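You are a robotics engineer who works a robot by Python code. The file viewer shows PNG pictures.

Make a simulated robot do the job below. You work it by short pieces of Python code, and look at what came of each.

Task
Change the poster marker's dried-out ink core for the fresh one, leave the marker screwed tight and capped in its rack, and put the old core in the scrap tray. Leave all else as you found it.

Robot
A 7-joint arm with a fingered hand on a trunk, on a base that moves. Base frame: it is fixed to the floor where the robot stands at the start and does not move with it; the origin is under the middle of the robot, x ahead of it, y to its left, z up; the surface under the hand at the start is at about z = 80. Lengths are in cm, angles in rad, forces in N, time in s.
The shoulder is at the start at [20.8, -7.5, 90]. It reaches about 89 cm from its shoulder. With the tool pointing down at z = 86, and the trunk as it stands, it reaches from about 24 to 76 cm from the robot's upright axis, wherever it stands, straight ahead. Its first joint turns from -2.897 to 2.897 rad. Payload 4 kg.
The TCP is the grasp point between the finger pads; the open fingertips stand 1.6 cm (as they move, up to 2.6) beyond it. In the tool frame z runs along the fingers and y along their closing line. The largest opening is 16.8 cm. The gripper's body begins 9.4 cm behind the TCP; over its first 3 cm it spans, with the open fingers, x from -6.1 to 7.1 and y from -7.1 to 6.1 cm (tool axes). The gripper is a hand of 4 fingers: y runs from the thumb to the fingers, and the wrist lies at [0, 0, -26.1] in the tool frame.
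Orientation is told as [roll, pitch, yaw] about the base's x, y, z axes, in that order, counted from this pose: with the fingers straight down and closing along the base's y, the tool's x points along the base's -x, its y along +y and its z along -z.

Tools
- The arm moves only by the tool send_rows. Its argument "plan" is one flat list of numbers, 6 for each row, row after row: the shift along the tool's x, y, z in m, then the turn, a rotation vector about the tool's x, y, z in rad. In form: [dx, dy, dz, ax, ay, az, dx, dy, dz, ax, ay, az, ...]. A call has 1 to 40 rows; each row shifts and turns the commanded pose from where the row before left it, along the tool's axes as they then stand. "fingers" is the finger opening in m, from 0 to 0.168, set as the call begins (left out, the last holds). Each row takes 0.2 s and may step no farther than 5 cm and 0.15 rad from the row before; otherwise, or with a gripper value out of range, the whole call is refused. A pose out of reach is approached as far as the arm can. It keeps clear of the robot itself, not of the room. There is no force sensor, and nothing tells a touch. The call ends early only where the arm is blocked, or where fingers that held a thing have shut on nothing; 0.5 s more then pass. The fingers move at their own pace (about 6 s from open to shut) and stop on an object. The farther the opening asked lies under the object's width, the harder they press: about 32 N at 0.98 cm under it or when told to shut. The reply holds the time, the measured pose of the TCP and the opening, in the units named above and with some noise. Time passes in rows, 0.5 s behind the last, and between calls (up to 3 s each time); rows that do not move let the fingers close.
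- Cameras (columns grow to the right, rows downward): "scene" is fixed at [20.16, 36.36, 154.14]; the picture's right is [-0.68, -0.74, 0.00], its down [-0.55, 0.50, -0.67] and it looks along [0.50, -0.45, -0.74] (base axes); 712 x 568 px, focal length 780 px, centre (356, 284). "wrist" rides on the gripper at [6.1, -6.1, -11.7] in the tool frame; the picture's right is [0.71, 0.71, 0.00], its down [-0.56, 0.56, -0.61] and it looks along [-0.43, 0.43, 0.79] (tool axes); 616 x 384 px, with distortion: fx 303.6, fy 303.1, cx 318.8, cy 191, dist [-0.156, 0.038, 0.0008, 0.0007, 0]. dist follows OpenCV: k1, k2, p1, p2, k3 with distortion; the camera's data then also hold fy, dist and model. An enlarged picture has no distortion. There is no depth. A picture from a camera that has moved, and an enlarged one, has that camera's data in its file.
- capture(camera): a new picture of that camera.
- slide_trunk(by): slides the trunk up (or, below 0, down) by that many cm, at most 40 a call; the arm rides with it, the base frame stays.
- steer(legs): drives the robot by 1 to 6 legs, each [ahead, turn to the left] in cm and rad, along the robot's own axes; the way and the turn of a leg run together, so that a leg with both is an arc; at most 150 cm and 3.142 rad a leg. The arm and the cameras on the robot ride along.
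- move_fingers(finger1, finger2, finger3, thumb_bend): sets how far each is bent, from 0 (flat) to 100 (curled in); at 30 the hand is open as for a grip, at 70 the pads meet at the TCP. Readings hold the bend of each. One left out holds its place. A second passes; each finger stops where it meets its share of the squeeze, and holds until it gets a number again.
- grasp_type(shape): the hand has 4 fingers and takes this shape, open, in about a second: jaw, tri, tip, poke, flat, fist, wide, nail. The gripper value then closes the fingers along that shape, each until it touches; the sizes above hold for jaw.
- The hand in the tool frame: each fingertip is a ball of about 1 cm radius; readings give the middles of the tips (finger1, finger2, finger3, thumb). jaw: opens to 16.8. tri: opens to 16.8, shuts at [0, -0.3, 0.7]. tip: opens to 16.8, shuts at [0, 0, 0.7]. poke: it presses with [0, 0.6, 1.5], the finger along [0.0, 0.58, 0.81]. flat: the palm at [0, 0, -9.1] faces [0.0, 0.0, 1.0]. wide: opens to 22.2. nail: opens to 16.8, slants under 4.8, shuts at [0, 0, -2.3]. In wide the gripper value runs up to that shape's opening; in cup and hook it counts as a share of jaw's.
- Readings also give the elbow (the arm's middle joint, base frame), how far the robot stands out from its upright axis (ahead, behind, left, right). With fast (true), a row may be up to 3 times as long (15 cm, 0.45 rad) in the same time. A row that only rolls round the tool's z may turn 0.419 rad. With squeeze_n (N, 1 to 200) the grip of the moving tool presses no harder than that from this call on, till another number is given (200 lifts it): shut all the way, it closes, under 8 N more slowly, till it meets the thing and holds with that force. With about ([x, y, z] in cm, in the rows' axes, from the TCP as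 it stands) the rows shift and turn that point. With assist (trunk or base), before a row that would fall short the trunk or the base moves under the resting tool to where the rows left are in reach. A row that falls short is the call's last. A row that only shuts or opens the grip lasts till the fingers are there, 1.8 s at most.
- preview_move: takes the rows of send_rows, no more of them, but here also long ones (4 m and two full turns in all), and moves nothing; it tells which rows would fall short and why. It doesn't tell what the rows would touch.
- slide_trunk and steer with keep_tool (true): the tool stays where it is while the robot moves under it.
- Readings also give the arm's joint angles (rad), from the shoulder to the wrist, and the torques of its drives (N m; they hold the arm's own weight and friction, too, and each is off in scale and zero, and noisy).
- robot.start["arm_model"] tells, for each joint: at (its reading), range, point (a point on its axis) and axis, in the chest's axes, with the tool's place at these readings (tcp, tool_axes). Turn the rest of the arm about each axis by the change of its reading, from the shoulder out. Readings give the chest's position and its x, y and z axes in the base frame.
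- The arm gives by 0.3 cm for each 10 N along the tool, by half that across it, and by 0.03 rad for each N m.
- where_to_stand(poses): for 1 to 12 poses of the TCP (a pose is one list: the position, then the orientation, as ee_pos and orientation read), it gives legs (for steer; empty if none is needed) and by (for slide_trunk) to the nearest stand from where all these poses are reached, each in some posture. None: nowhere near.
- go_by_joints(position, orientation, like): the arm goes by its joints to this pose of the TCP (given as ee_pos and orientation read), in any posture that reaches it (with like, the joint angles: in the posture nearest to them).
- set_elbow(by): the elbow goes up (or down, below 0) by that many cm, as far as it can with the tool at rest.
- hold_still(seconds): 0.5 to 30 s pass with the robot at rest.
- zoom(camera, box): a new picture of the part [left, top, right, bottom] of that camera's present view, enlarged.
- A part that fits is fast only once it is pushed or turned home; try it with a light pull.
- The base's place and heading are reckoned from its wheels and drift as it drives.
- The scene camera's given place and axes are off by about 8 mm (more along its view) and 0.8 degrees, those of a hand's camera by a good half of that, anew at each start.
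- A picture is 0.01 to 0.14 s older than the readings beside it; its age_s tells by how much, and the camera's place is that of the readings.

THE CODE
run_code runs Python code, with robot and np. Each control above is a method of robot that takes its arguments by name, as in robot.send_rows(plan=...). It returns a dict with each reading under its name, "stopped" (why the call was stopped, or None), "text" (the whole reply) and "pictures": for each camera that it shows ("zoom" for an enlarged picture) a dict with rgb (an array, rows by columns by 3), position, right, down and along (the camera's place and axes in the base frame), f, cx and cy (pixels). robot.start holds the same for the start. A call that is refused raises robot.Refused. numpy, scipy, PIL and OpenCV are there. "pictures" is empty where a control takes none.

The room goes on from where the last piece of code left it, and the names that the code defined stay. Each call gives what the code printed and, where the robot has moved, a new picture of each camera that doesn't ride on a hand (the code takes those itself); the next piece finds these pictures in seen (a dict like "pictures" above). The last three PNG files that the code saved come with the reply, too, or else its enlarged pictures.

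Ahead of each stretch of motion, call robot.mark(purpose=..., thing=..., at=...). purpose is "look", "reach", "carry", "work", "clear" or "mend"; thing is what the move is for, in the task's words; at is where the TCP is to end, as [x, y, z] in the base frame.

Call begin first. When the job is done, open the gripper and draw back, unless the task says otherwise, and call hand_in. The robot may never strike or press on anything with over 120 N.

Request:
begin()

```text
The code runs in /workdir/runs/start0.
t: 0.0
ee_pos: [42.26, -11.21, 101.41]
orientation: [0.001, 0.0, 0.0]
gripper_width: 16.8
shape: jaw
bend: [30.0, 30.0, 30.0, 30.0]
fingertips: [[9.33, -0.01, 0.72], [0.02, 9.31, 0.66], [-9.25, -0.02, 0.74], [0.02, -9.31, 0.67]]
joint angles: [0.469, -0.021, -0.319, 1.89, -0.916, 1.571, -1.103]
joint torques: [0.22, -0.45, -3.65, -7.0, 0.09, -0.02, -0.05]
elbow: [16.43, -5.19, 123.71]
trunk travel left (down, up): [-46.3, 12.7]
robot x, y, heading: [0.16, -0.01, 0.001]
stands out: [52.7, 25.5, 26.7, 26.7]
chest position: [0.02, 0.0, 97.9]
chest axes: [[1.0, 0.0, 0.0], [0.0, 1.0, 0.0], [0.0, 0.0, 1.0]]
at 0 s; pictures: scene
```

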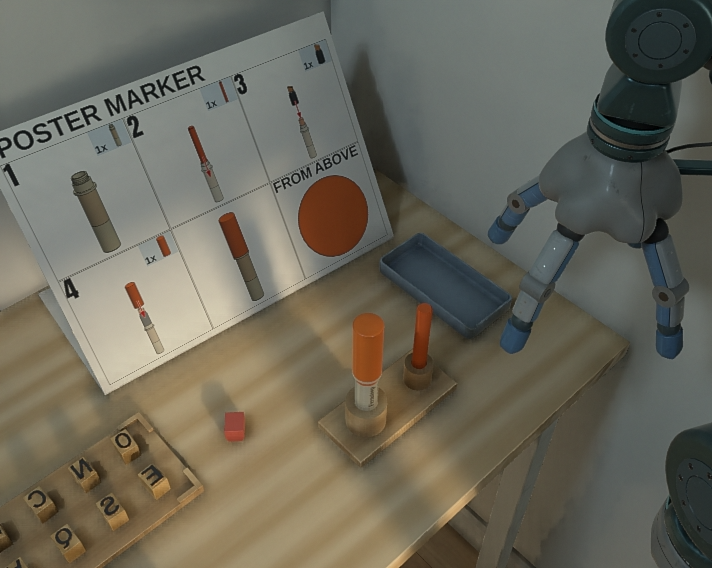

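```python
from PIL import Image
print(robot.start.keys())
print(robot.start['arm_model'])
def sv(r,name,cam=None):
    p=r['pictures']; k=cam or list(p.keys())[0]
    Image.fromarray(p[k]['rgb']).save(name); return p[k]
z1=sv(robot.zoom(camera='scene',box=[300,280,480,480]),'z1.png')
z2=sv(robot.zoom(camera='scene',box=[0,0,400,400]),'z2.png')
w=sv(robot.capture(camera='wrist'),'w.png')
for p in (z1,z2,w): print({k:v for k,v in p.items() if k!='rgb'},p['rgb'].shape)
```

```text
dict_keys(['stopped', 'text', 't', 'ee_pos', 'orientation', 'gripper_width', 'shape', 'bend', 'fingertips', 'joint angles', 'joint torques', 'elbow', 'trunk travel left (down, up)', 'robot x, y, heading', 'stands out', 'chest position', 'chest axes', 'pictures', 'arm_model'])
{'at': [0.46967, -0.02164, -0.31922, 1.89002, -0.91577, 1.5708, -1.10305], 'range': [[-2.86234, 2.86234], [-2.35619, 2.35619], [-1.46608, 2.05949], [0.03491, 2.56563], [-1.46608, 1.46608], [-2.00713, 2.00713], [-3.00197, 3.00197]], 'point': [[6.0, 0.0, -15.97], [20.8, -7.51, -7.97], [20.8, -7.51, 0.01], [16.46, -5.43, 26.04], [35.52, -14.59, 29.63], [42.21, -11.21, 29.63], [42.21, -11.21, 22.63]], 'axis': [[0.0, 0.0, -1.0], [0.0, 0.0, -1.0], [0.4332, 0.9013, 0.0], [0.4332, 0.9013, 0.0], [0.0, 0.0, -1.0], [-0.4509, 0.8926, 0.0], [0.0, 0.0, -1.0]], 'slides': [False, False, False, False, False, False, False], 'tcp': [42.21, -11.21, 3.55], 'tool_axes': [[-1.0, 0.0, 0.0], [0.0, 1.0, 0.0], [0.0, 0.0, -1.0]]}
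{'position': array([ 20.16,  36.36, 154.14]), 'right': array([-0.675 , -0.7378,  0.    ]), 'down': array([-0.5457,  0.4992, -0.673 ]), 'along': array([ 0.4966, -0.4543, -0.7396]), 'f': 2216.0, 'cx': 259.4, 'cy': 11.4, 'age_s': 0.039} (568, 712, 3)
{'position': array([ 20.16,  36.36, 154.14]), 'right': array([-0.675 , -0.7378,  0.    ]), 'down': array([-0.5457,  0.4992, -0.673 ]), 'along': array([ 0.4966, -0.4543, -0.7396]), 'f': 1108.0, 'cx': 505.5, 'cy': 403.3, 'age_s': 0.039} (568, 712, 3)
{'position': array([ 36.03, -17.34, 113.08]), 'right': array([-7.067e-01,  7.075e-01, -1.000e-04]), 'down': array([0.5576, 0.5572, 0.6153]), 'along': array([ 0.4354,  0.4348, -0.7883]), 'f': 303.6, 'cx': 318.8, 'cy': 191.0, 'fy': 303.1, 'dist': array([-0.156 ,  0.038 ,  0.0008,  0.0007,  0.    ]), 'model': 'radial', 'age_s': 0.048} (384, 616, 3)
at 0 s; pictures: z1.png, z2.png, w.png
```

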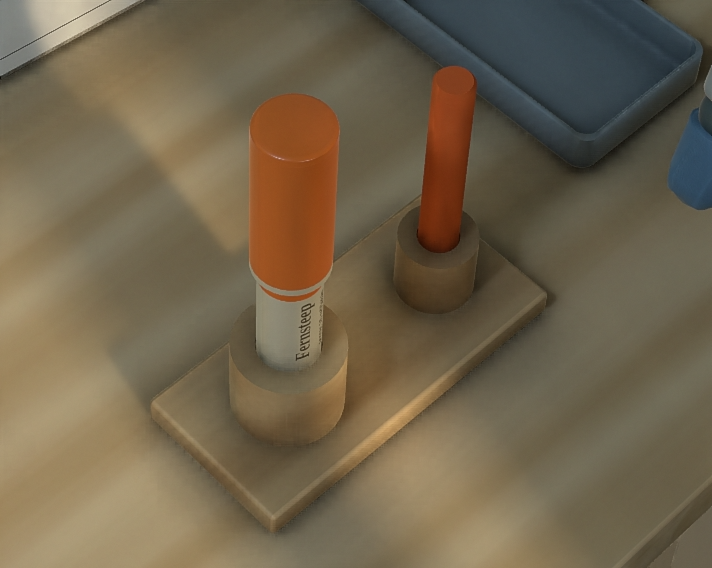

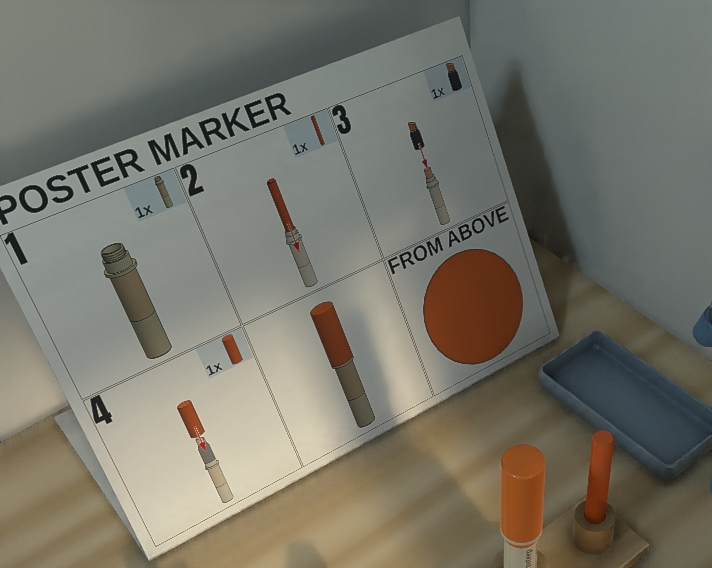

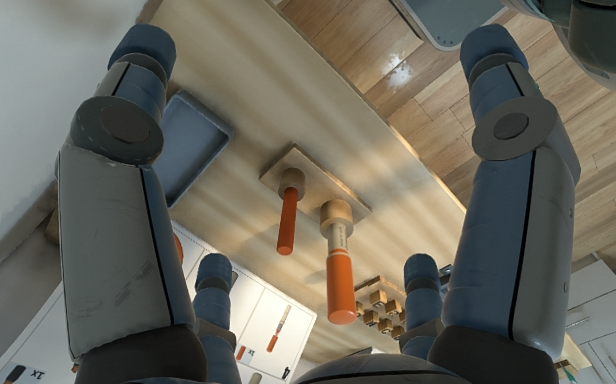

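```python
a=sv(robot.zoom(camera='scene',box=[40,145,160,265]),'a.png')
b=sv(robot.zoom(camera='scene',box=[160,105,260,215]),'b.png')
c=sv(robot.zoom(camera='scene',box=[250,35,360,165]),'c.png')
```

```text
at 0 s; pictures: a.png, b.png, c.png
```

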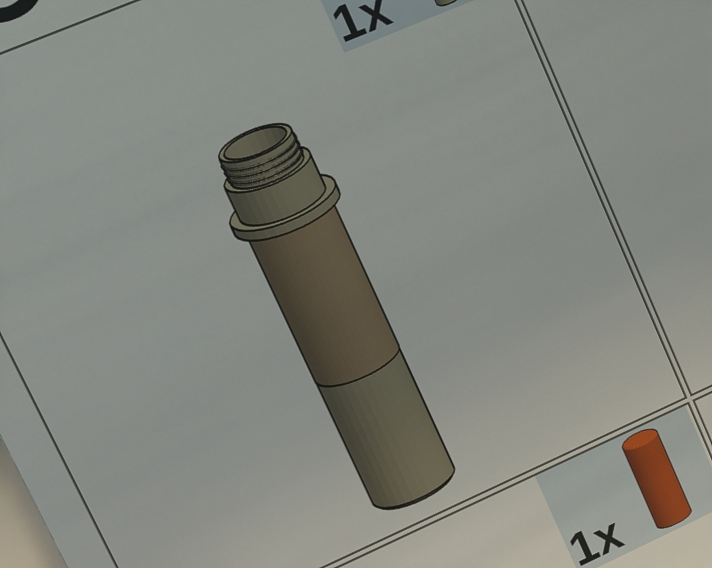

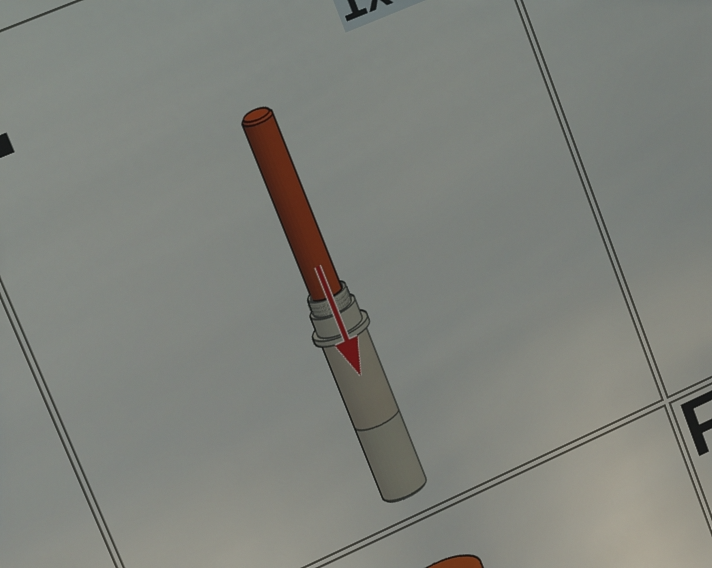

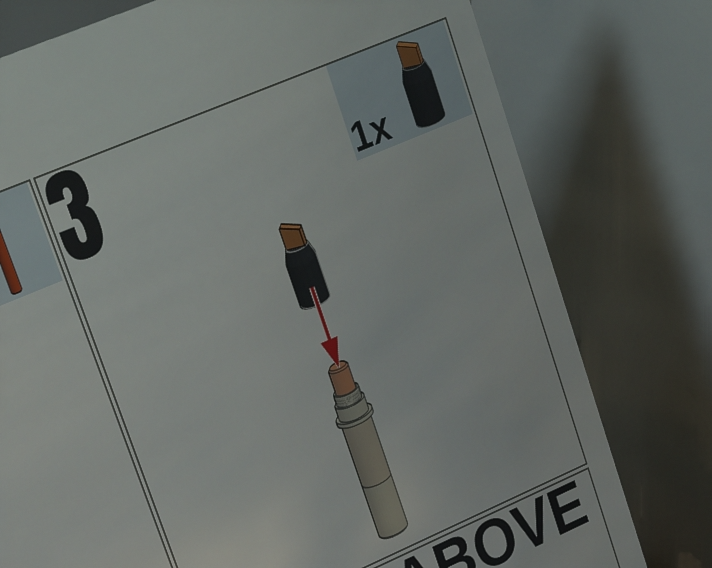

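```python
a=sv(robot.zoom(camera='scene',box=[100,255,200,365]),'a.png')
b=sv(robot.zoom(camera='scene',box=[190,200,290,310]),'b.png')
wz=sv(robot.zoom(camera='wrist',box=[230,130,410,335]),'c.png')
print({k:v for k,v in wz.items() if k!='rgb'})
```

```text
{'position': array([ 36.03, -17.34, 113.08]), 'right': array([-7.067e-01,  7.075e-01, -1.000e-04]), 'down': array([0.5576, 0.5572, 0.6153]), 'along': array([ 0.4354,  0.4348, -0.7883]), 'f': 546.5, 'cx': 305.7, 'cy': 112.2, 'age_s': 0.048}
at 0 s; pictures: a.png, b.png, c.png
```

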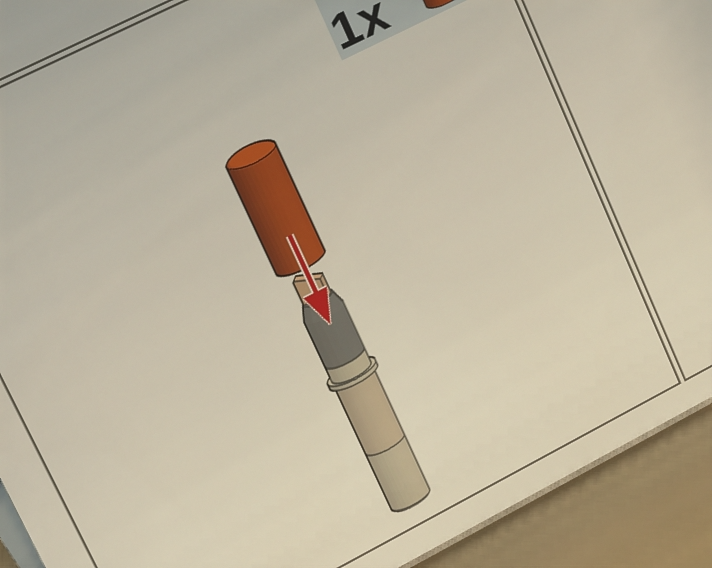

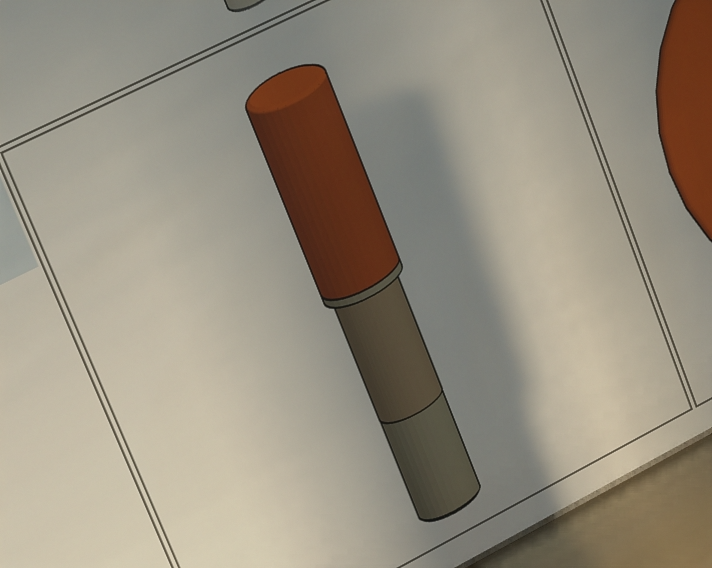

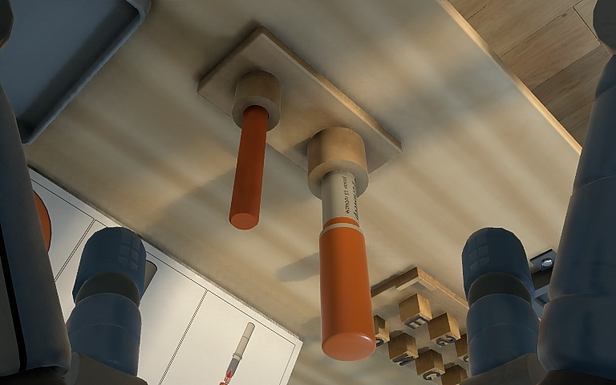

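```python
import cv2
def ray(p,u,v):
    if 'dist' in p and p.get('dist') is not None:
        K=np.array([[p['f'],0,p['cx']],[0,p['fy'],p['cy']],[0,0,1]])
        x,y=cv2.undistortPointsIter(np.array([[[u,v]]],float),K,np.array(p['dist']),None,None,(3,100,1e-9))[0,0]
    else:
        x,y=(u-p['cx'])/p['f'],(v-p['cy'])/p['f']
    d=np.array(p['along'])+x*np.array(p['right'])+y*np.array(p['down'])
    return np.array(p['position'],float),d/np.linalg.norm(d)
def onz(p,u,v,z):
    o,d=ray(p,u,v); return o+d*(z-o[2])/d[2]
def proj(p,P):
    q=np.array(P,float)-p['position']; x=q@p['right']/(q@p['along']); y=q@p['down']/(q@p['along'])
    if 'dist' in p and p.get('dist') is not None:
        k1,k2,p1,p2,k3=p['dist']; r2=x*x+y*y; s=1+k1*r2+k2*r2*r2+k3*r2**3
        x,y=x*s+2*p1*x*y+p2*(r2+2*x*x), y*s+p1*(r2+2*y*y)+2*p2*x*y
        return np.array([p['cx']+p['f']*x,p['cy']+p['fy']*y]).T
    return np.array([p['cx']+p['f']*x,p['cy']+p['f']*y]).T
def tri(*obs):
    A=np.zeros((3,3));b=np.zeros(3);R=[]
    for p,u,v in obs:
        o,d=ray(p,u,v);M=np.eye(3)-np.outer(d,d);A+=M;b+=M@o;R.append((o,M))
    P=np.linalg.solve(A,b); return P.round(2),[round(np.linalg.norm(M@(P-o)),2) for o,M in R]
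np.set_printoptions(suppress=True,precision=3)
print('cap top',tri((z1,295,127),(wz,348,346)))
print('core top',tri((z1,455,81),(wz,243.5,220)))
print('rack corners',tri((z1,547,293),(wz,261,27)),tri((z1,273,518),(wz,402,147)),tri((z1,419,196),(wz,197,91)))
print('socket top big',tri((z1,289,343),(wz,338,182)))
print('socket top small',tri((z1,437,235),(wz,256,113)))
print('collar',tri((z1,291,260),(wz,342,236)))
s1=sv(robot.zoom(camera='scene',box=[320,300,430,450]),'a.png')
s2=sv(robot.zoom(camera='scene',box=[370,220,530,350]),'b.png')
s3=sv(robot.zoom(camera='wrist',box=[260,140,380,330]),'c.png')
for p in (s1,s2,s3): print({k:v for k,v in p.items() if k!='rgb'})
```

```text
cap top (array([53.91,  4.03, 97.54]), [np.float64(0.3), np.float64(0.3)])
core top (array([53.87, -3.87, 93.65]), [np.float64(0.29), np.float64(0.29)])
rack corners (array([50.51, -6.84, 81.  ]), [np.float64(0.23), np.float64(0.23)]) (array([50.57,  8.08, 80.98]), [np.float64(0.28), np.float64(0.28)]) (array([57.51, -6.59, 81.04]), [np.float64(0.33), np.float64(0.33)])
socket top big (array([53.95,  4.21, 85.04]), [np.float64(0.37), np.float64(0.37)])
socket top small (array([53.98, -3.8 , 84.31]), [np.float64(0.29), np.float64(0.29)])
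collar (array([53.93,  4.12, 90.08]), [np.float64(0.28), np.float64(0.28)])
{'position': array([ 20.16,  36.36, 154.14]), 'right': array([-0.675, -0.738,  0.   ]), 'down': array([-0.546,  0.499, -0.673]), 'along': array([ 0.497, -0.454, -0.74 ]), 'f': 2954.7, 'cx': 284.1, 'cy': -60.6, 'age_s': 0.039}
{'position': array([ 20.16,  36.36, 154.14]), 'right': array([-0.675, -0.738,  0.   ]), 'down': array([-0.546,  0.499, -0.673]), 'along': array([ 0.497, -0.454, -0.74 ]), 'f': 3409.2, 'cx': -54.7, 'cy': 279.6, 'age_s': 0.039}
{'position': array([ 36.03, -17.34, 113.08]), 'right': array([-0.707,  0.708, -0.   ]), 'down': array([0.558, 0.557, 0.615]), 'along': array([ 0.435,  0.435, -0.788]), 'f': 594.9, 'cx': 305.6, 'cy': 101.2, 'age_s': 0.048}
at 0 s; pictures: a.png, b.png, c.png
```

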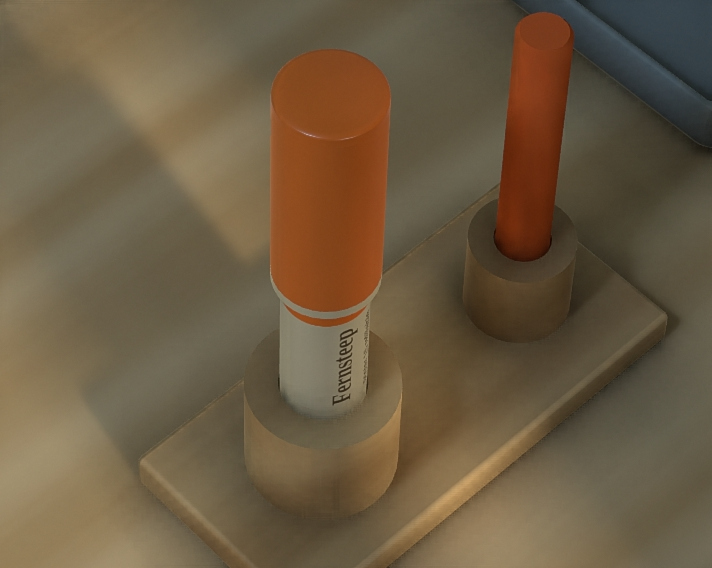

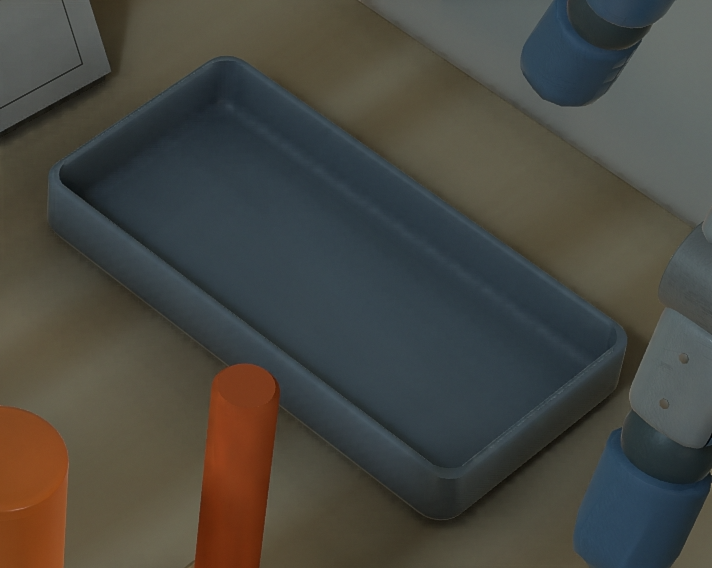

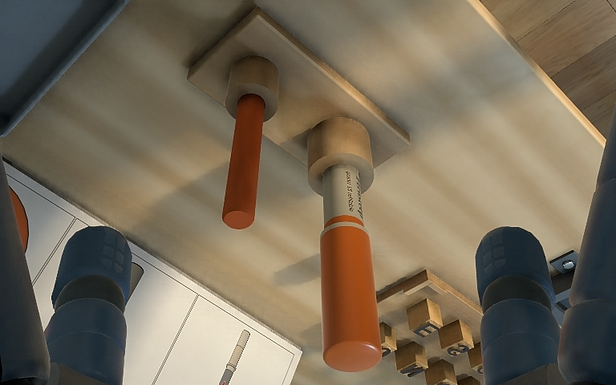

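```python
from scipy.spatial.transform import Rotation as Ro
from PIL import ImageDraw
R0=np.diag([-1.,1,-1])
def Rof(o): return Ro.from_euler('xyz',o).as_matrix()@R0
def tips(r): return np.array(r['ee_pos'])+np.array(r['fingertips'])@Rof(r['orientation']).T
sc=robot.start['pictures']['scene']
T=tips(robot.start); print(T)
def draw(p,pts,name,rad=1.0,scale=1):
    im=Image.fromarray(p['rgb']); im=im.resize((im.width*scale,im.height*scale),Image.LANCZOS); d=ImageDraw.Draw(im)
    for P in pts:
        u,v=proj(p,P)*scale; r=rad*p['f']/((P-p['position'])@p['along'])*scale
        d.ellipse([u-r,v-r,u+r,v+r],outline=(255,255,0)); d.ellipse([u-1,v-1,u+1,v+1],fill=(255,0,0))
    im.save(name)
f1=robot.zoom(camera='scene',box=[470,190,700,374])['pictures']['zoom']
draw(f1,T,'a.png')
draw(w,T,'b.png',scale=2)
for n,(u,v,z) in dict(cube=(234,424,82),lt1=(203,488,81),lt2=(140,413,81),post1=(108,393,80),post2=(394,237,80),edge1=(629,345,80),edge2=(390,566,80),wall=(385,175,80)).items(): print(n,onz(sc,u,v,z))
for u,v in [(222,52),(45,172),(445,480),(632,335)]: print('tray',onz(s2,u,v,82.2))
print(onz(s2,445,522,80))
print(tri((s2,445,474),(w,233,131)),tri((s2,624,337),(w,181,90)))
```

```text
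[[ 32.93  -11.219 100.69 ]
 [ 42.24   -1.899 100.759]
 [ 51.51  -11.229 100.67 ]
 [ 42.24  -20.519 100.731]]
cube [62.439 15.45  82.   ]
lt1 [59.008 22.05  81.   ]
lt2 [71.155 21.959 81.   ]
post1 [76.627 23.013 80.   ]
post2 [ 72.827 -18.821  80.   ]
edge1 [ 40.541 -26.661  80.   ]
edge2 [40.526 13.274 80.   ]
wall [ 83.063 -26.969  80.   ]
tray [ 69.687 -20.34   82.2  ]
tray [ 69.64  -12.874  82.2  ]
tray [ 53.915 -12.861  82.2  ]
tray [ 53.878 -20.652  82.2  ]
[ 53.948 -13.253  80.   ]
(array([ 54.18, -13.28,  81.76]), [np.float64(0.07), np.float64(0.07)]) (array([ 53.92, -20.43,  82.14]), [np.float64(0.08), np.float64(0.08)])
at 0 s; pictures: a.png, b.png
```

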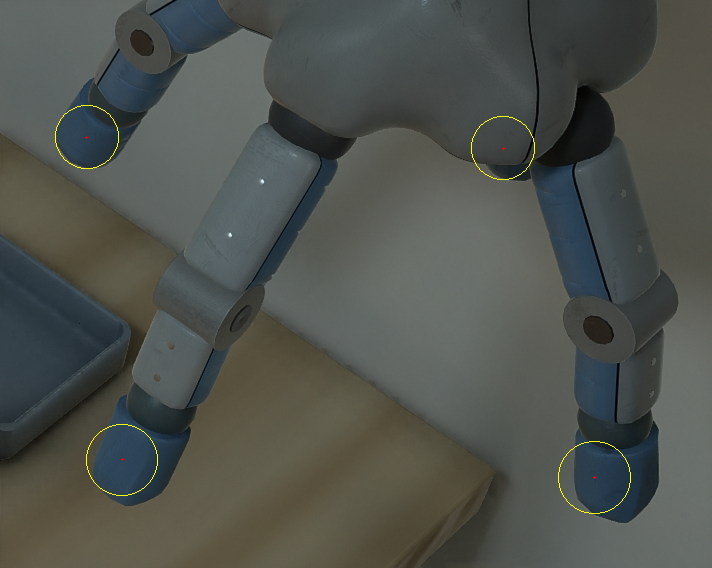

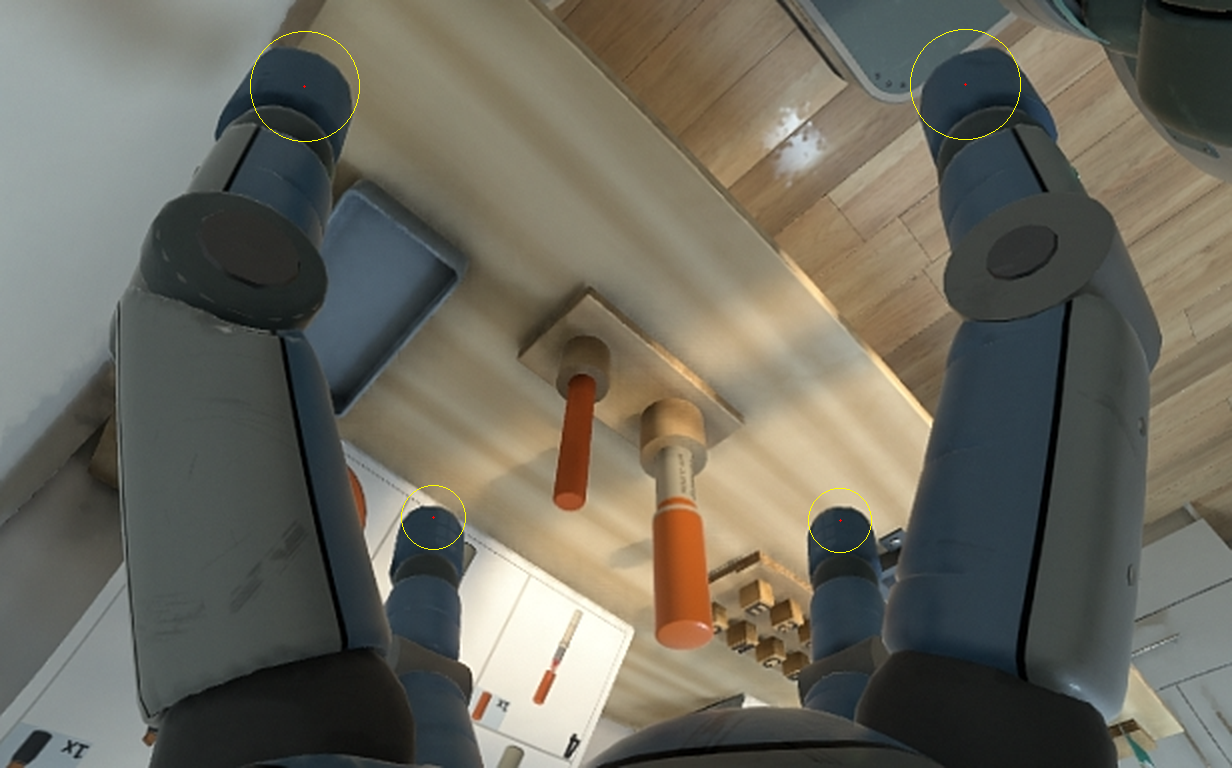

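```python
r=robot.capture(camera='wrist'); print(r.keys()); print(r['text'])
def Rz(a): return Ro.from_rotvec([0,0,a]).as_matrix()
cmd=dict(p=np.array([42.21,-11.21,101.45]),R=R0.copy())
def rows_from(poses,p=None,R=None):
    p=cmd['p'].copy() if p is None else p; R=cmd['R'].copy() if R is None else R; out=[]
    for P,Q in poses:
        out+=list(R.T@(np.array(P)-p)/100)+list(Ro.from_matrix(R.T@Q).as_rotvec()); p=np.array(P,float);R=Q
    return [float(x) for x in out]
def pv(poses):
    r=robot.preview_move(plan=rows_from(poses)); print(r['text']); return r
r=pv([((53.9,4.1,102),R0),((53.9,4.1,95),R0),((53.9,4.1,106),R0),((52,15,106),R0),((52,15,85),R0)])
print(r.keys())
r=pv([((53.9,4.1,95),R0)]+[((53.9,4.1,95),Rz(-a)@R0) for a in np.arange(0.5,6.1,0.5)])
r=pv([((53.9,4.1,95),R0)]+[((53.9,4.1,95),Rz(a)@R0) for a in np.arange(0.5,6.1,0.5)])
r=pv([((53.9,4.1,108),R0),((58,-16.7,100),Rof([0,-0.5,0])),((58,-16.7,85),Rof([0,-1.2,0]))])
```

```text
dict_keys(['stopped', 'text', 'taken', 'pictures'])
taken
every row is in reach
fingertips at the last pose, as now bent (base frame): [[42.7, 15.0, 84.3], [52.0, 24.3, 84.3], [61.3, 15.0, 84.3], [52.0, 5.7, 84.3]]
dict_keys(['stopped', 'text', 'every row is in reach', 'fingertips at the last pose, as now bent (base frame)', 'pictures'])
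every row is in reach
fingertips at the last pose, as now bent (base frame): [[45.0, 1.5, 94.3], [51.3, 13.0, 94.3], [62.8, 6.7, 94.3], [56.5, -4.8, 94.3]]
would fall short: row 8, 9, 10, 11, 12, 13 (row 8: joint 5, 7 at its end (1 is at the shoulder); short by 0.1 cm and 0.349 rad; another posture of the arm reaches the last pose; with assist the robot looks for a place from which the rows are in reach)
fingertips at the last pose, as now bent (base frame): [[45.0, 6.7, 94.3], [56.5, 13.0, 94.3], [62.8, 1.5, 94.3], [51.3, -4.8, 94.3]]
every row is in reach
fingertips at the last pose, as now bent (base frame): [[55.3, -16.7, 76.1], [58.7, -7.4, 84.8], [62.0, -16.7, 93.5], [58.7, -26.0, 84.8]]
at 0 s; pictures: scene
```

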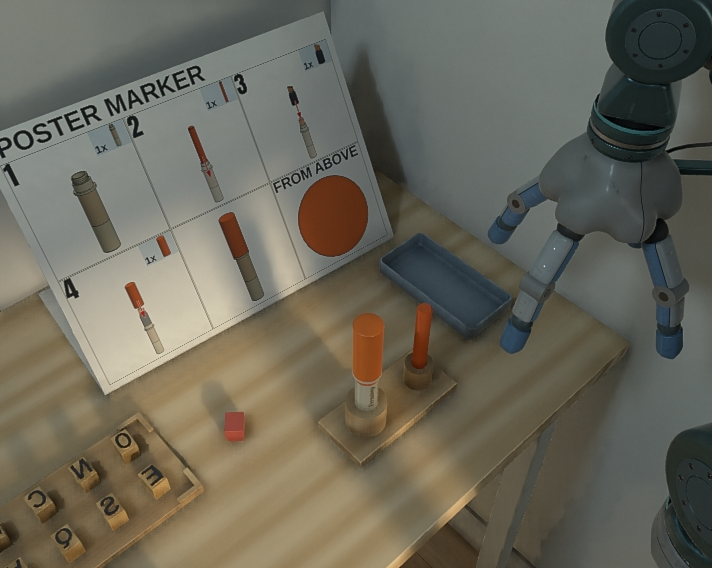

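```python
from scipy.spatial.transform import Slerp
last={}
def show(r):
    print('t',r['t'],'stopped',r['stopped'],'pos',r['ee_pos'],'ori',r['orientation'],'w',r['gripper_width'],'cmd',cmd['p'])
    print('  tips',r['fingertips'],'bend',r['bend']); print('  q',r['joint angles'],'tau',r['joint torques'],'chest',r['chest position'])
def send(poses,**kw):
    global last
    r=robot.send_rows(plan=rows_from(poses),**kw)
    if r['stopped']:
        print(r['text']); cmd['p']=np.array(r['ee_pos'],float); cmd['R']=Rof(r['orientation'])
    else:
        cmd['p']=np.array(poses[-1][0],float); cmd['R']=poses[-1][1]
    last=r; show(r); return r
def ease(n,k=1.0):
    t=np.arange(1,n+1)/n; return (1-k)*t+k*(3*t*t-2*t**3)
def path(pts,n,R=None,blend=2.0,dyaw=None,k=1.0,rspan=(0,1)):
    P=[cmd['p'].copy()]+[np.array(x,float) for x in pts]; D=[P[0]]
    for i in range(1,len(P)-1):
        a,b,c=P[i-1],P[i],P[i+1]; la,lc=np.linalg.norm(a-b),np.linalg.norm(c-b)
        bl=blend[i-1] if isinstance(blend,(list,tuple)) else blend
        s=b+(a-b)/la*min(bl,la/2); e=b+(c-b)/lc*min(bl,lc/2)
        D+=[(1-t)**2*s+2*t*(1-t)*b+t*t*e for t in np.linspace(0,1,20)]
    D.append(P[-1]); D=np.array(D); L=np.r_[0,np.cumsum(np.linalg.norm(np.diff(D,axis=0),axis=1)+1e-9)]
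    out=[]; Ra=cmd['R'].copy()
    for s in ease(n,k):
        p=np.array([np.interp(s*L[-1],L,D[:,j]) for j in range(3)])
        u=np.clip((s-rspan[0])/(rspan[1]-rspan[0]),0,1)
        if dyaw is not None: Q=Rz(dyaw*u)@Ra
        elif R is not None: Q=Ra@Ro.from_rotvec(u*Ro.from_matrix(Ra.T@R).as_rotvec()).as_matrix()
        else: Q=Ra
        out.append((p,Q))
    return out
def still(n=1): return [(cmd['p'].copy(),cmd['R'].copy())]*n
def zs(P,half,name=None,cam='scene'):
    ref=sc if cam=='scene' else robot.capture(camera='wrist')['pictures']['wrist']
    u,v=proj(ref,P); H,W=ref['rgb'].shape[:2]; hw=half*W/H
    box=[max(0,u-hw),max(0,v-half),min(W,u+hw),min(H,v+half)]
    p=robot.zoom(camera=cam,box=[int(round(x)) for x in box])['pictures']['zoom']
    if name: Image.fromarray(p['rgb']).save(name)
    return p
def big(p,name,s=2):
    im=Image.fromarray(p['rgb']); im.resize((im.width*s,im.height*s),Image.LANCZOS).save(name)
robot.mark(purpose='reach',thing="marker's cap",at=[53.9,4.1,95.5])
r1=send(path([(50,-1,102.5),(53.9,4.1,102.5),(53.9,4.1,100.8)],20,blend=[5,1.5]),fingers=0.06)
w1=robot.capture(camera='wrist')['pictures']['wrist']; big(w1,'a.png')
sa=zs((53.9,4.1,98),50,'b.png')
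wz1=zs((53.9,4.1,92),70,None,'wrist'); big(wz1,'c.png')
```

```text
t 4.3 stopped None pos [53.84, 4.03, 100.8] ori [0.001, 0.0, 0.0] w 5.98 cmd [ 53.9   4.1 100.8]
  tips [[3.9, 0.0, 0.63], [-0.03, 3.93, 0.68], [-3.9, -0.01, 0.61], [-0.02, -3.88, 0.65]] bend [56.0, 56.0, 56.0, 56.0]
  q [0.393, -0.703, 0.072, 1.517, 0.002, 1.555, -1.262] tau [0.58, -0.69, -9.23, -7.16, 0.0, -0.11, -0.02] chest [0.03, 0.0, 97.88]
at 4 s; pictures: scene, a.png, b.png, c.png
```

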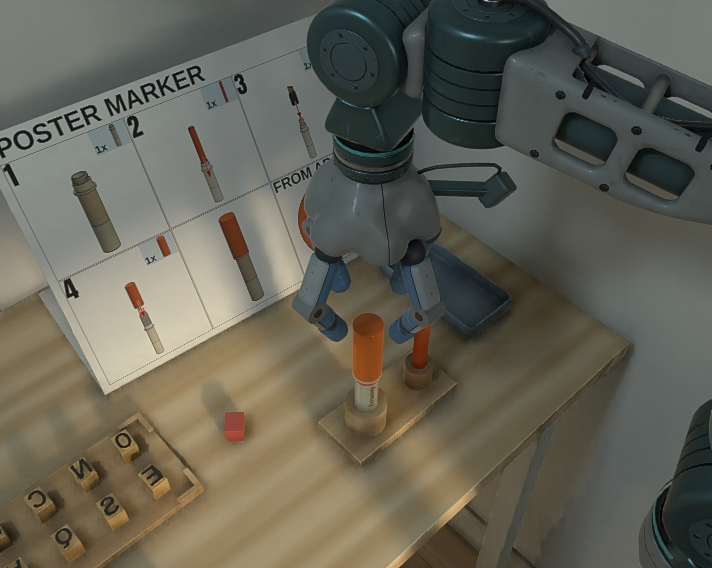

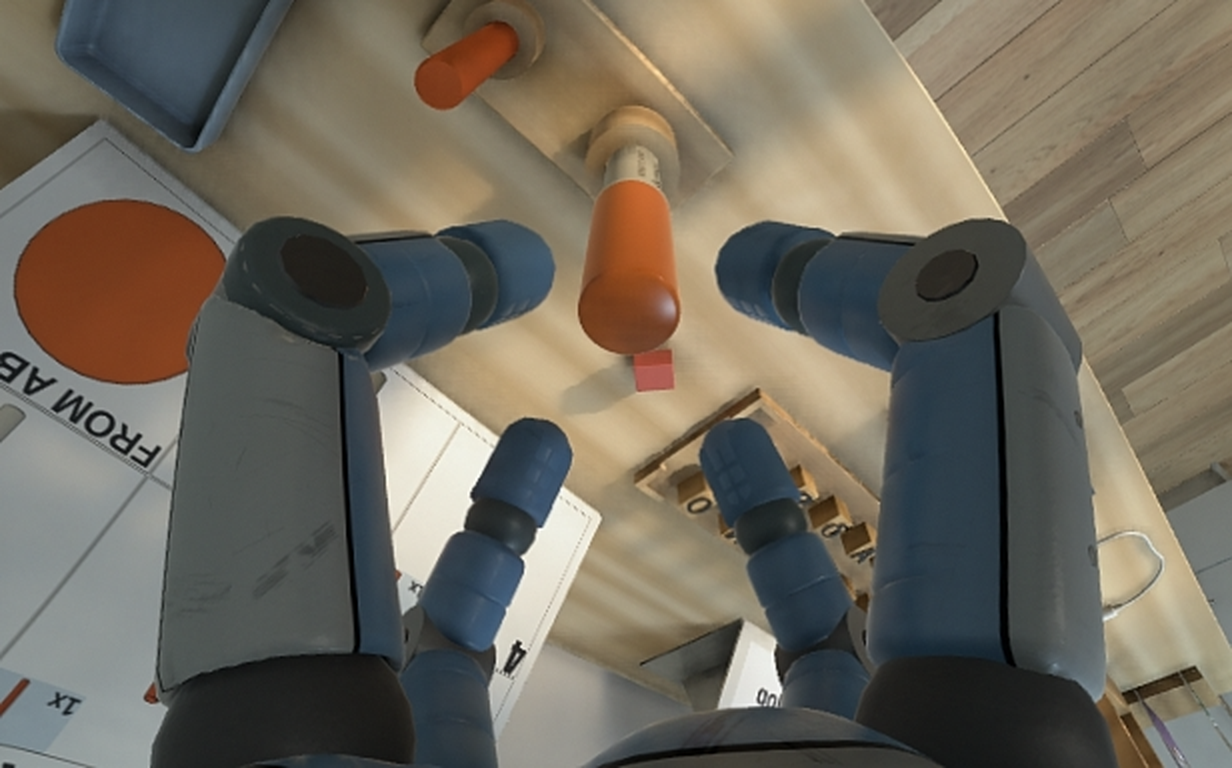

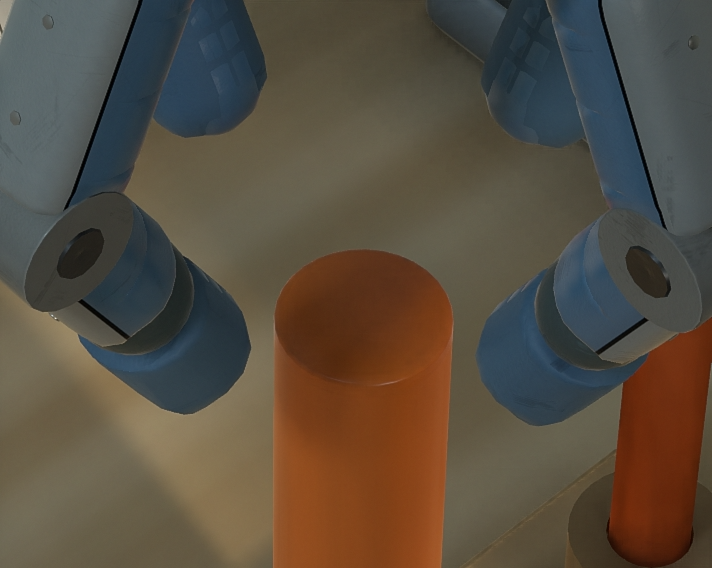

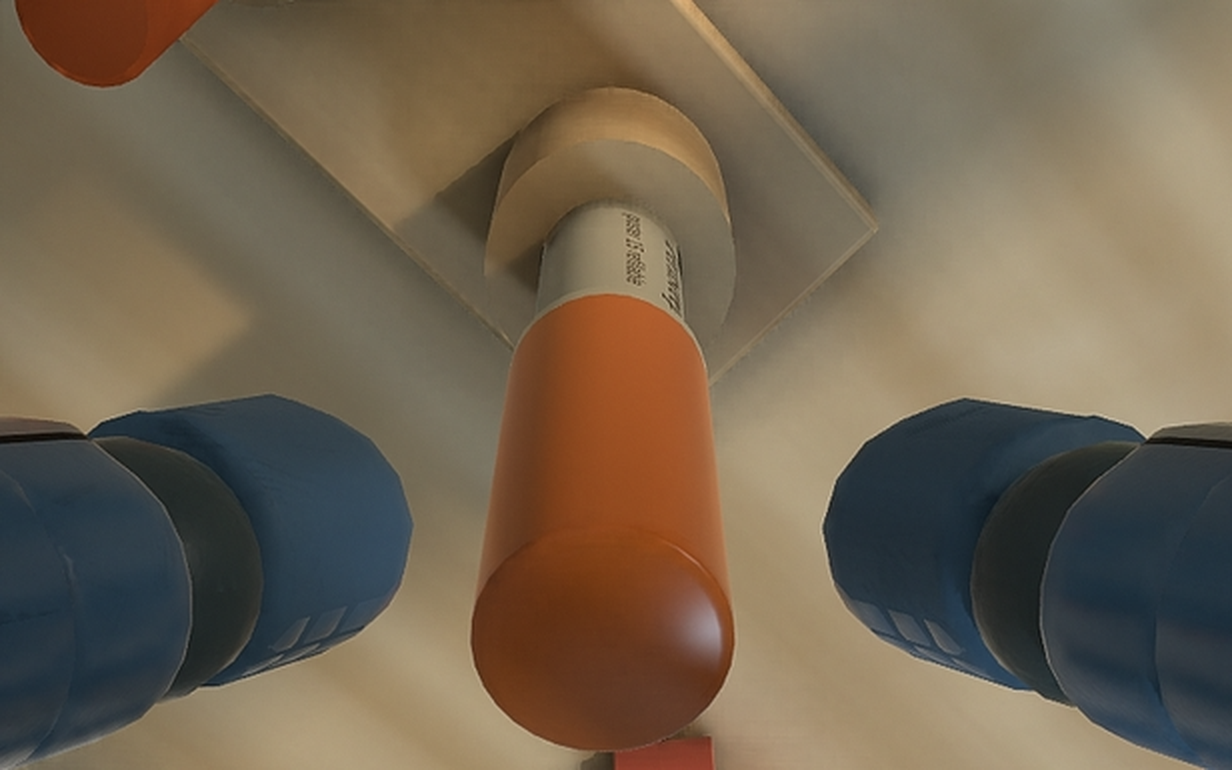

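```python
from scipy.optimize import least_squares
for i in range(4): print(robot.capture(camera='wrist')['pictures']['wrist']['position'])
p0=np.array(r1['ee_pos'])
def res(x):
    r,zk,h=x
    return np.r_[(proj(sa,p0+R0@[r,h,zk])-[647,272])/5,proj(w1,p0+R0@[r,-h,zk])-[473.5,137.5],(proj(sa,p0+R0@[h,r,zk])-[80,252])/5,proj(w1,p0+R0@[h,-r,zk])-[161.5,135.5]]
s=least_squares(res,[7,-4,1]); print(s.x,s.fun)
print('cap top',tri((s3,351.5,356.5),(wz1,301.5,319.5)),tri((sa,364,318),(wz1,301.5,319.5)))
print('core top',tri((s3,238,219.5),(w1,219,41.5)))
print('rack corner',tri((s3,410.5,141),(wz1,438.5,115)))
print('tray corner',tri((s2,52,175),(w1,97,75)))
print('poster corner',tri((sc,108,393),(w1,301,258)),tri((sc,394,237),(w1,53,58)))
```

```text
[ 47.71  -1.92 112.55]
[ 47.71  -1.92 112.55]
[ 47.71  -1.92 112.55]
[ 47.71  -1.92 112.55]
[ 6.497 -4.185  0.23 ] [ 2.369 -6.745 -3.968 -3.714 -5.203 -6.841 -0.97  -1.526]
cap top (array([54.34,  4.27, 97.55]), [np.float64(0.07), np.float64(0.07)]) (array([53.93,  4.2 , 97.54]), [np.float64(0.33), np.float64(0.33)])
core top (array([54.33, -3.74, 93.62]), [np.float64(0.01), np.float64(0.01)])
rack corner (array([51.03,  8.45, 80.82]), [np.float64(0.04), np.float64(0.04)])
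tray corner (array([ 69.49, -12.86,  82.5 ]), [np.float64(0.23), np.float64(0.23)])
poster corner (array([76.46, 23.07, 80.73]), [np.float64(0.32), np.float64(0.32)]) (array([ 72.4 , -18.28,  80.91]), [np.float64(0.19), np.float64(0.19)])
at 4 s; pictures: none, as the robot has not moved
```

```python
M=np.array([54.04,4.01])
robot.mark(purpose='reach',thing="marker's cap",at=[M[0],M[1],95.0])
r=send(path([(M[0],M[1],95.0)],7),fingers=0.04)
r2=send(still(1),fingers=0.0,squeeze_n=30)
w2=robot.capture(camera='wrist')['pictures']['wrist']; big(w2,'a.png')
sb=zs((53.9,4.1,90),85,'b.png')
```

```text
t 6.1 stopped None pos [54.06, 3.94, 94.92] ori [0.001, 0.0, 0.0] w 4.04 cmd [54.04  4.01 95.  ]
  tips [[3.02, 0.0, 0.65], [-0.05, 2.93, 0.61], [-2.89, -0.06, 0.64], [0.02, -3.02, 0.72]] bend [61.0, 61.0, 61.0, 60.0]
  q [0.426, -0.742, 0.087, 1.7, 0.0, 1.356, -1.253] tau [0.55, -0.6, -9.36, -7.18, -0.01, -0.11, -0.05] chest [0.02, 0.0, 97.88]
t 7.6 stopped None pos [54.07, 3.96, 94.91] ori [0.003, 0.0, 0.0] w 2.54 cmd [54.04  4.01 95.  ]
  tips [[2.07, 0.01, 0.55], [0.01, 2.28, 0.62], [-2.01, -0.01, 0.58], [-0.04, -1.79, 0.48]] bend [65.0, 64.0, 65.0, 64.0]
  q [0.426, -0.742, 0.087, 1.7, -0.003, 1.354, -1.251] tau [0.75, -0.13, -9.67, -7.48, 0.05, 0.0, 0.01] chest [0.03, 0.01, 97.88]
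at 8 s; pictures: scene, a.png, b.png
```

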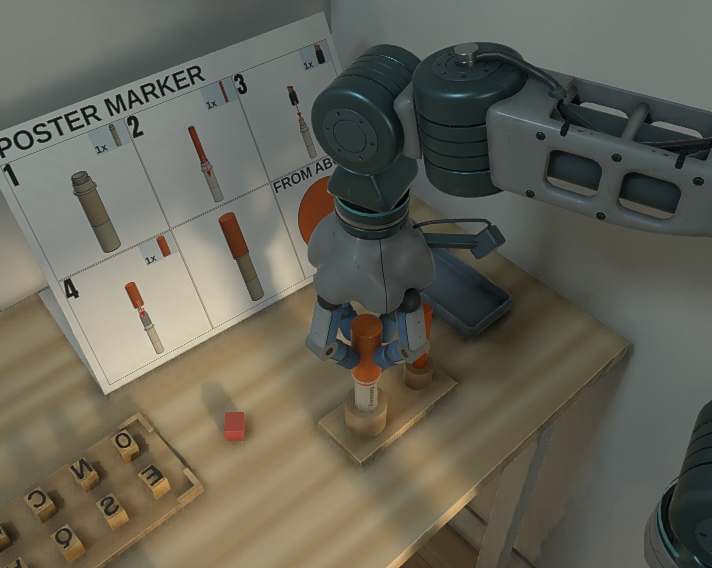

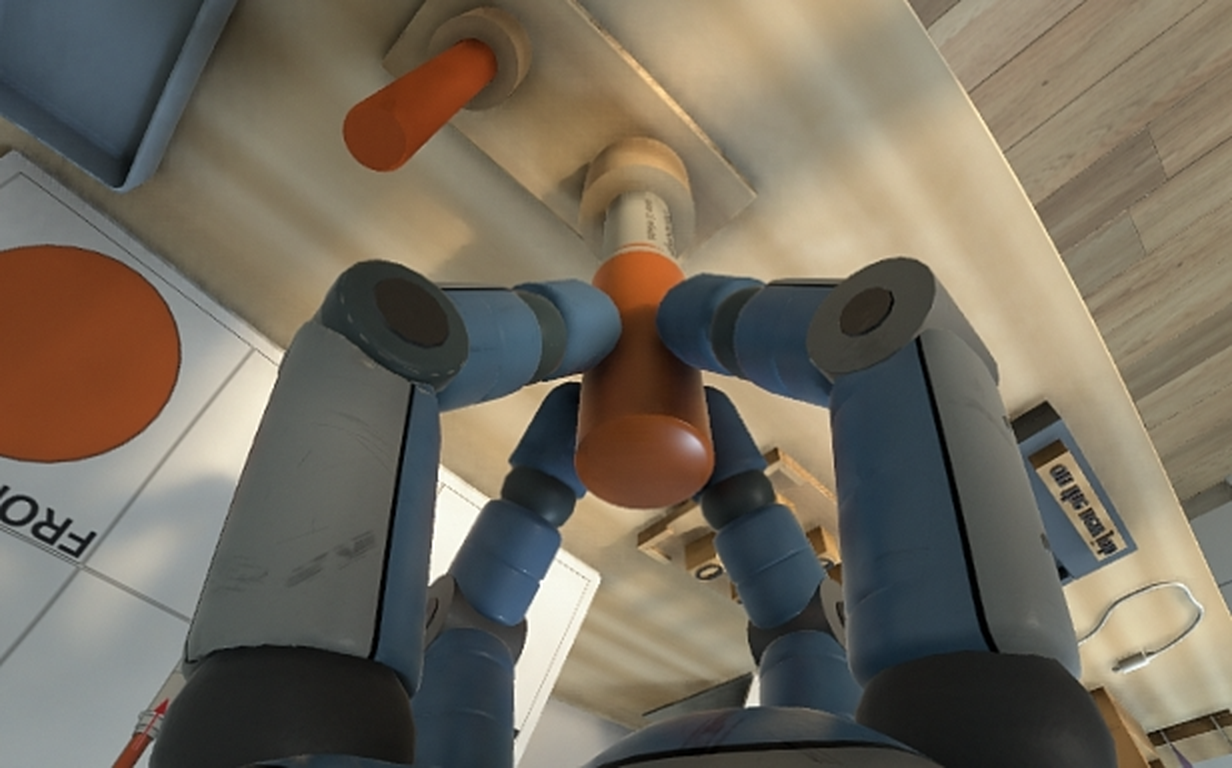

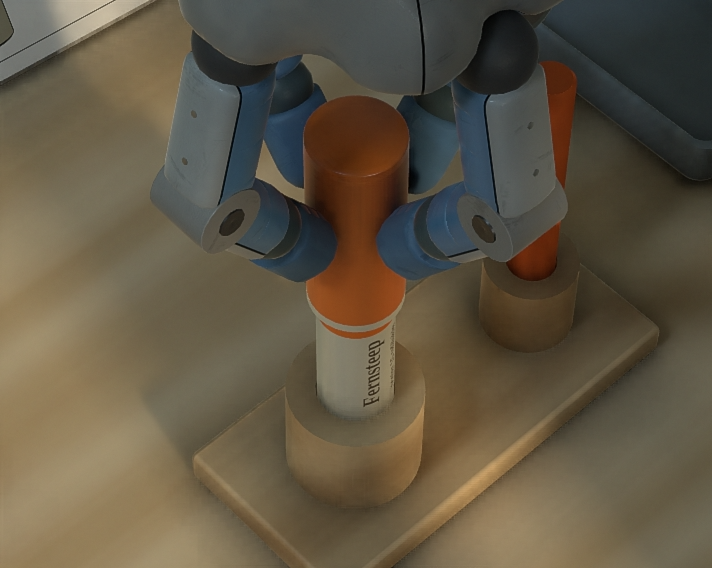

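```python
print(onz(z1,295,127,97.55),onz(sa,364,318,97.55),onz(sb,356,136,97.55))
for p in (w,w1,w2): print(p['position'],p['right'],p['down'],p['along'])
print(onz(w1,314.5,155,97.55),onz(w2,322.2,230,97.55))
print(onz(w1,219,41.5,93.62),onz(w2,187,67.5,93.62))
print(onz(w1,367,76.5,80.85),onz(w2,379,95,80.85))
sb2=zs((53.9,4.1,98),50,'b.png')
wz2=zs((53.9,4.1,92),70,None,'wrist'); big(wz2,'c.png')
```

```text
[53.564  4.211 97.55 ] [53.543  4.245 97.55 ] [53.605  4.433 97.55 ]
[ 36.03 -17.34 113.08] [-0.707  0.708 -0.   ] [0.558 0.557 0.615] [ 0.435  0.435 -0.788]
[ 47.71  -1.92 112.55] [-0.707  0.707 -0.001] [0.558 0.559 0.613] [ 0.433  0.433 -0.79 ]
[ 47.97  -2.15 106.71] [-0.707  0.707  0.001] [0.558 0.557 0.615] [ 0.434  0.436 -0.788]
[54.26   4.274 97.55 ] [54.41   4.511 97.55 ]
[54.321 -3.731 93.62 ] [54.406 -3.776 93.62 ]
[50.831  8.289 80.85 ] [50.858  8.293 80.85 ]
at 8 s; pictures: b.png, c.png
```

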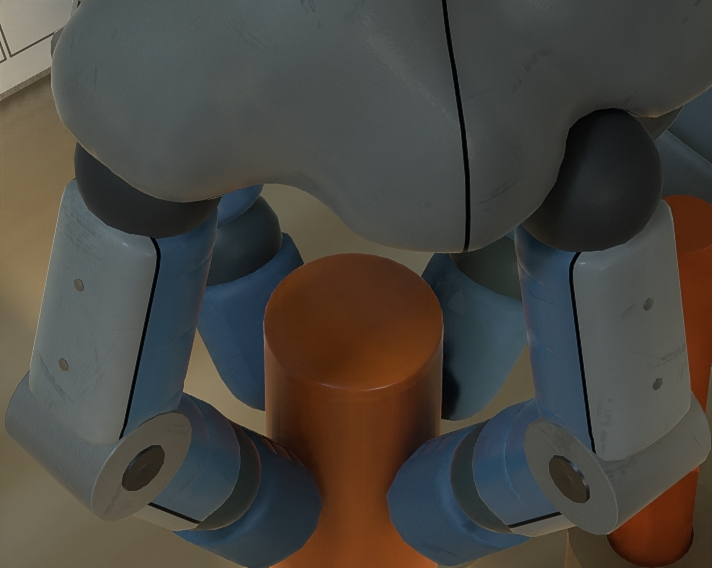

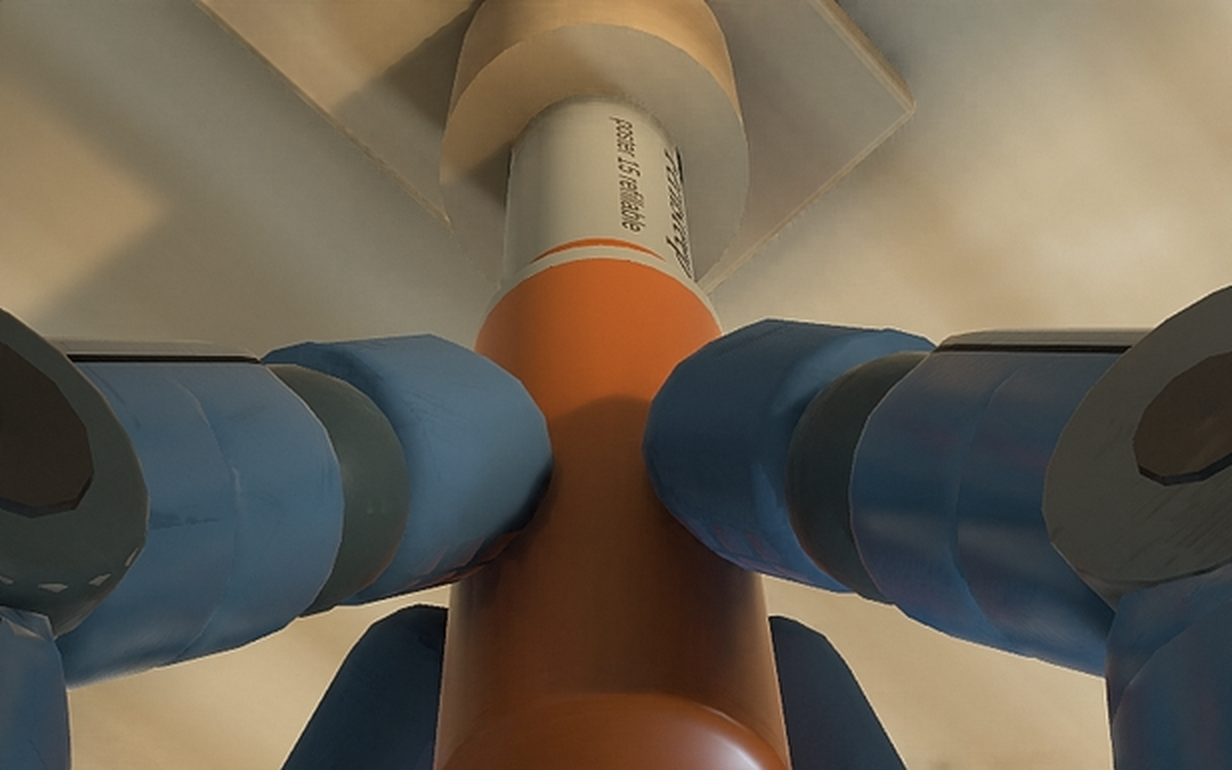

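```python
BOX=[320,300,430,450]
def rack(name=None):
    p=robot.zoom(camera='scene',box=BOX)['pictures']['zoom']
    if name: Image.fromarray(p['rgb']).save(name)
    return p
k0=rack('a.png')
robot.mark(purpose='work',thing="marker's cap",at=[54.0,3.83,96.3])
r3=send(path([(54.01,3.84,95.15),(54.0,3.83,96.3)],6,blend=0.1))
k1=rack('b.png')
wz3=zs((53.9,4.1,91),70,None,'wrist'); big(wz3,'c.png')
```

```text
t 9.3 stopped None pos [54.1, 3.82, 96.28] ori [0.003, 0.0, 0.0] w 2.6 cmd [54.    3.83 96.3 ]
  tips [[2.07, 0.01, 0.55], [0.01, 2.28, 0.62], [-2.01, -0.01, 0.58], [-0.04, -1.79, 0.48]] bend [65.0, 64.0, 65.0, 64.0]
  q [0.421, -0.728, 0.082, 1.66, -0.014, 1.4, -1.25] tau [0.35, -0.48, -9.62, -7.68, 0.26, -0.01, -0.09] chest [0.03, 0.01, 97.88]
at 9 s; pictures: scene, a.png, b.png, c.png
```

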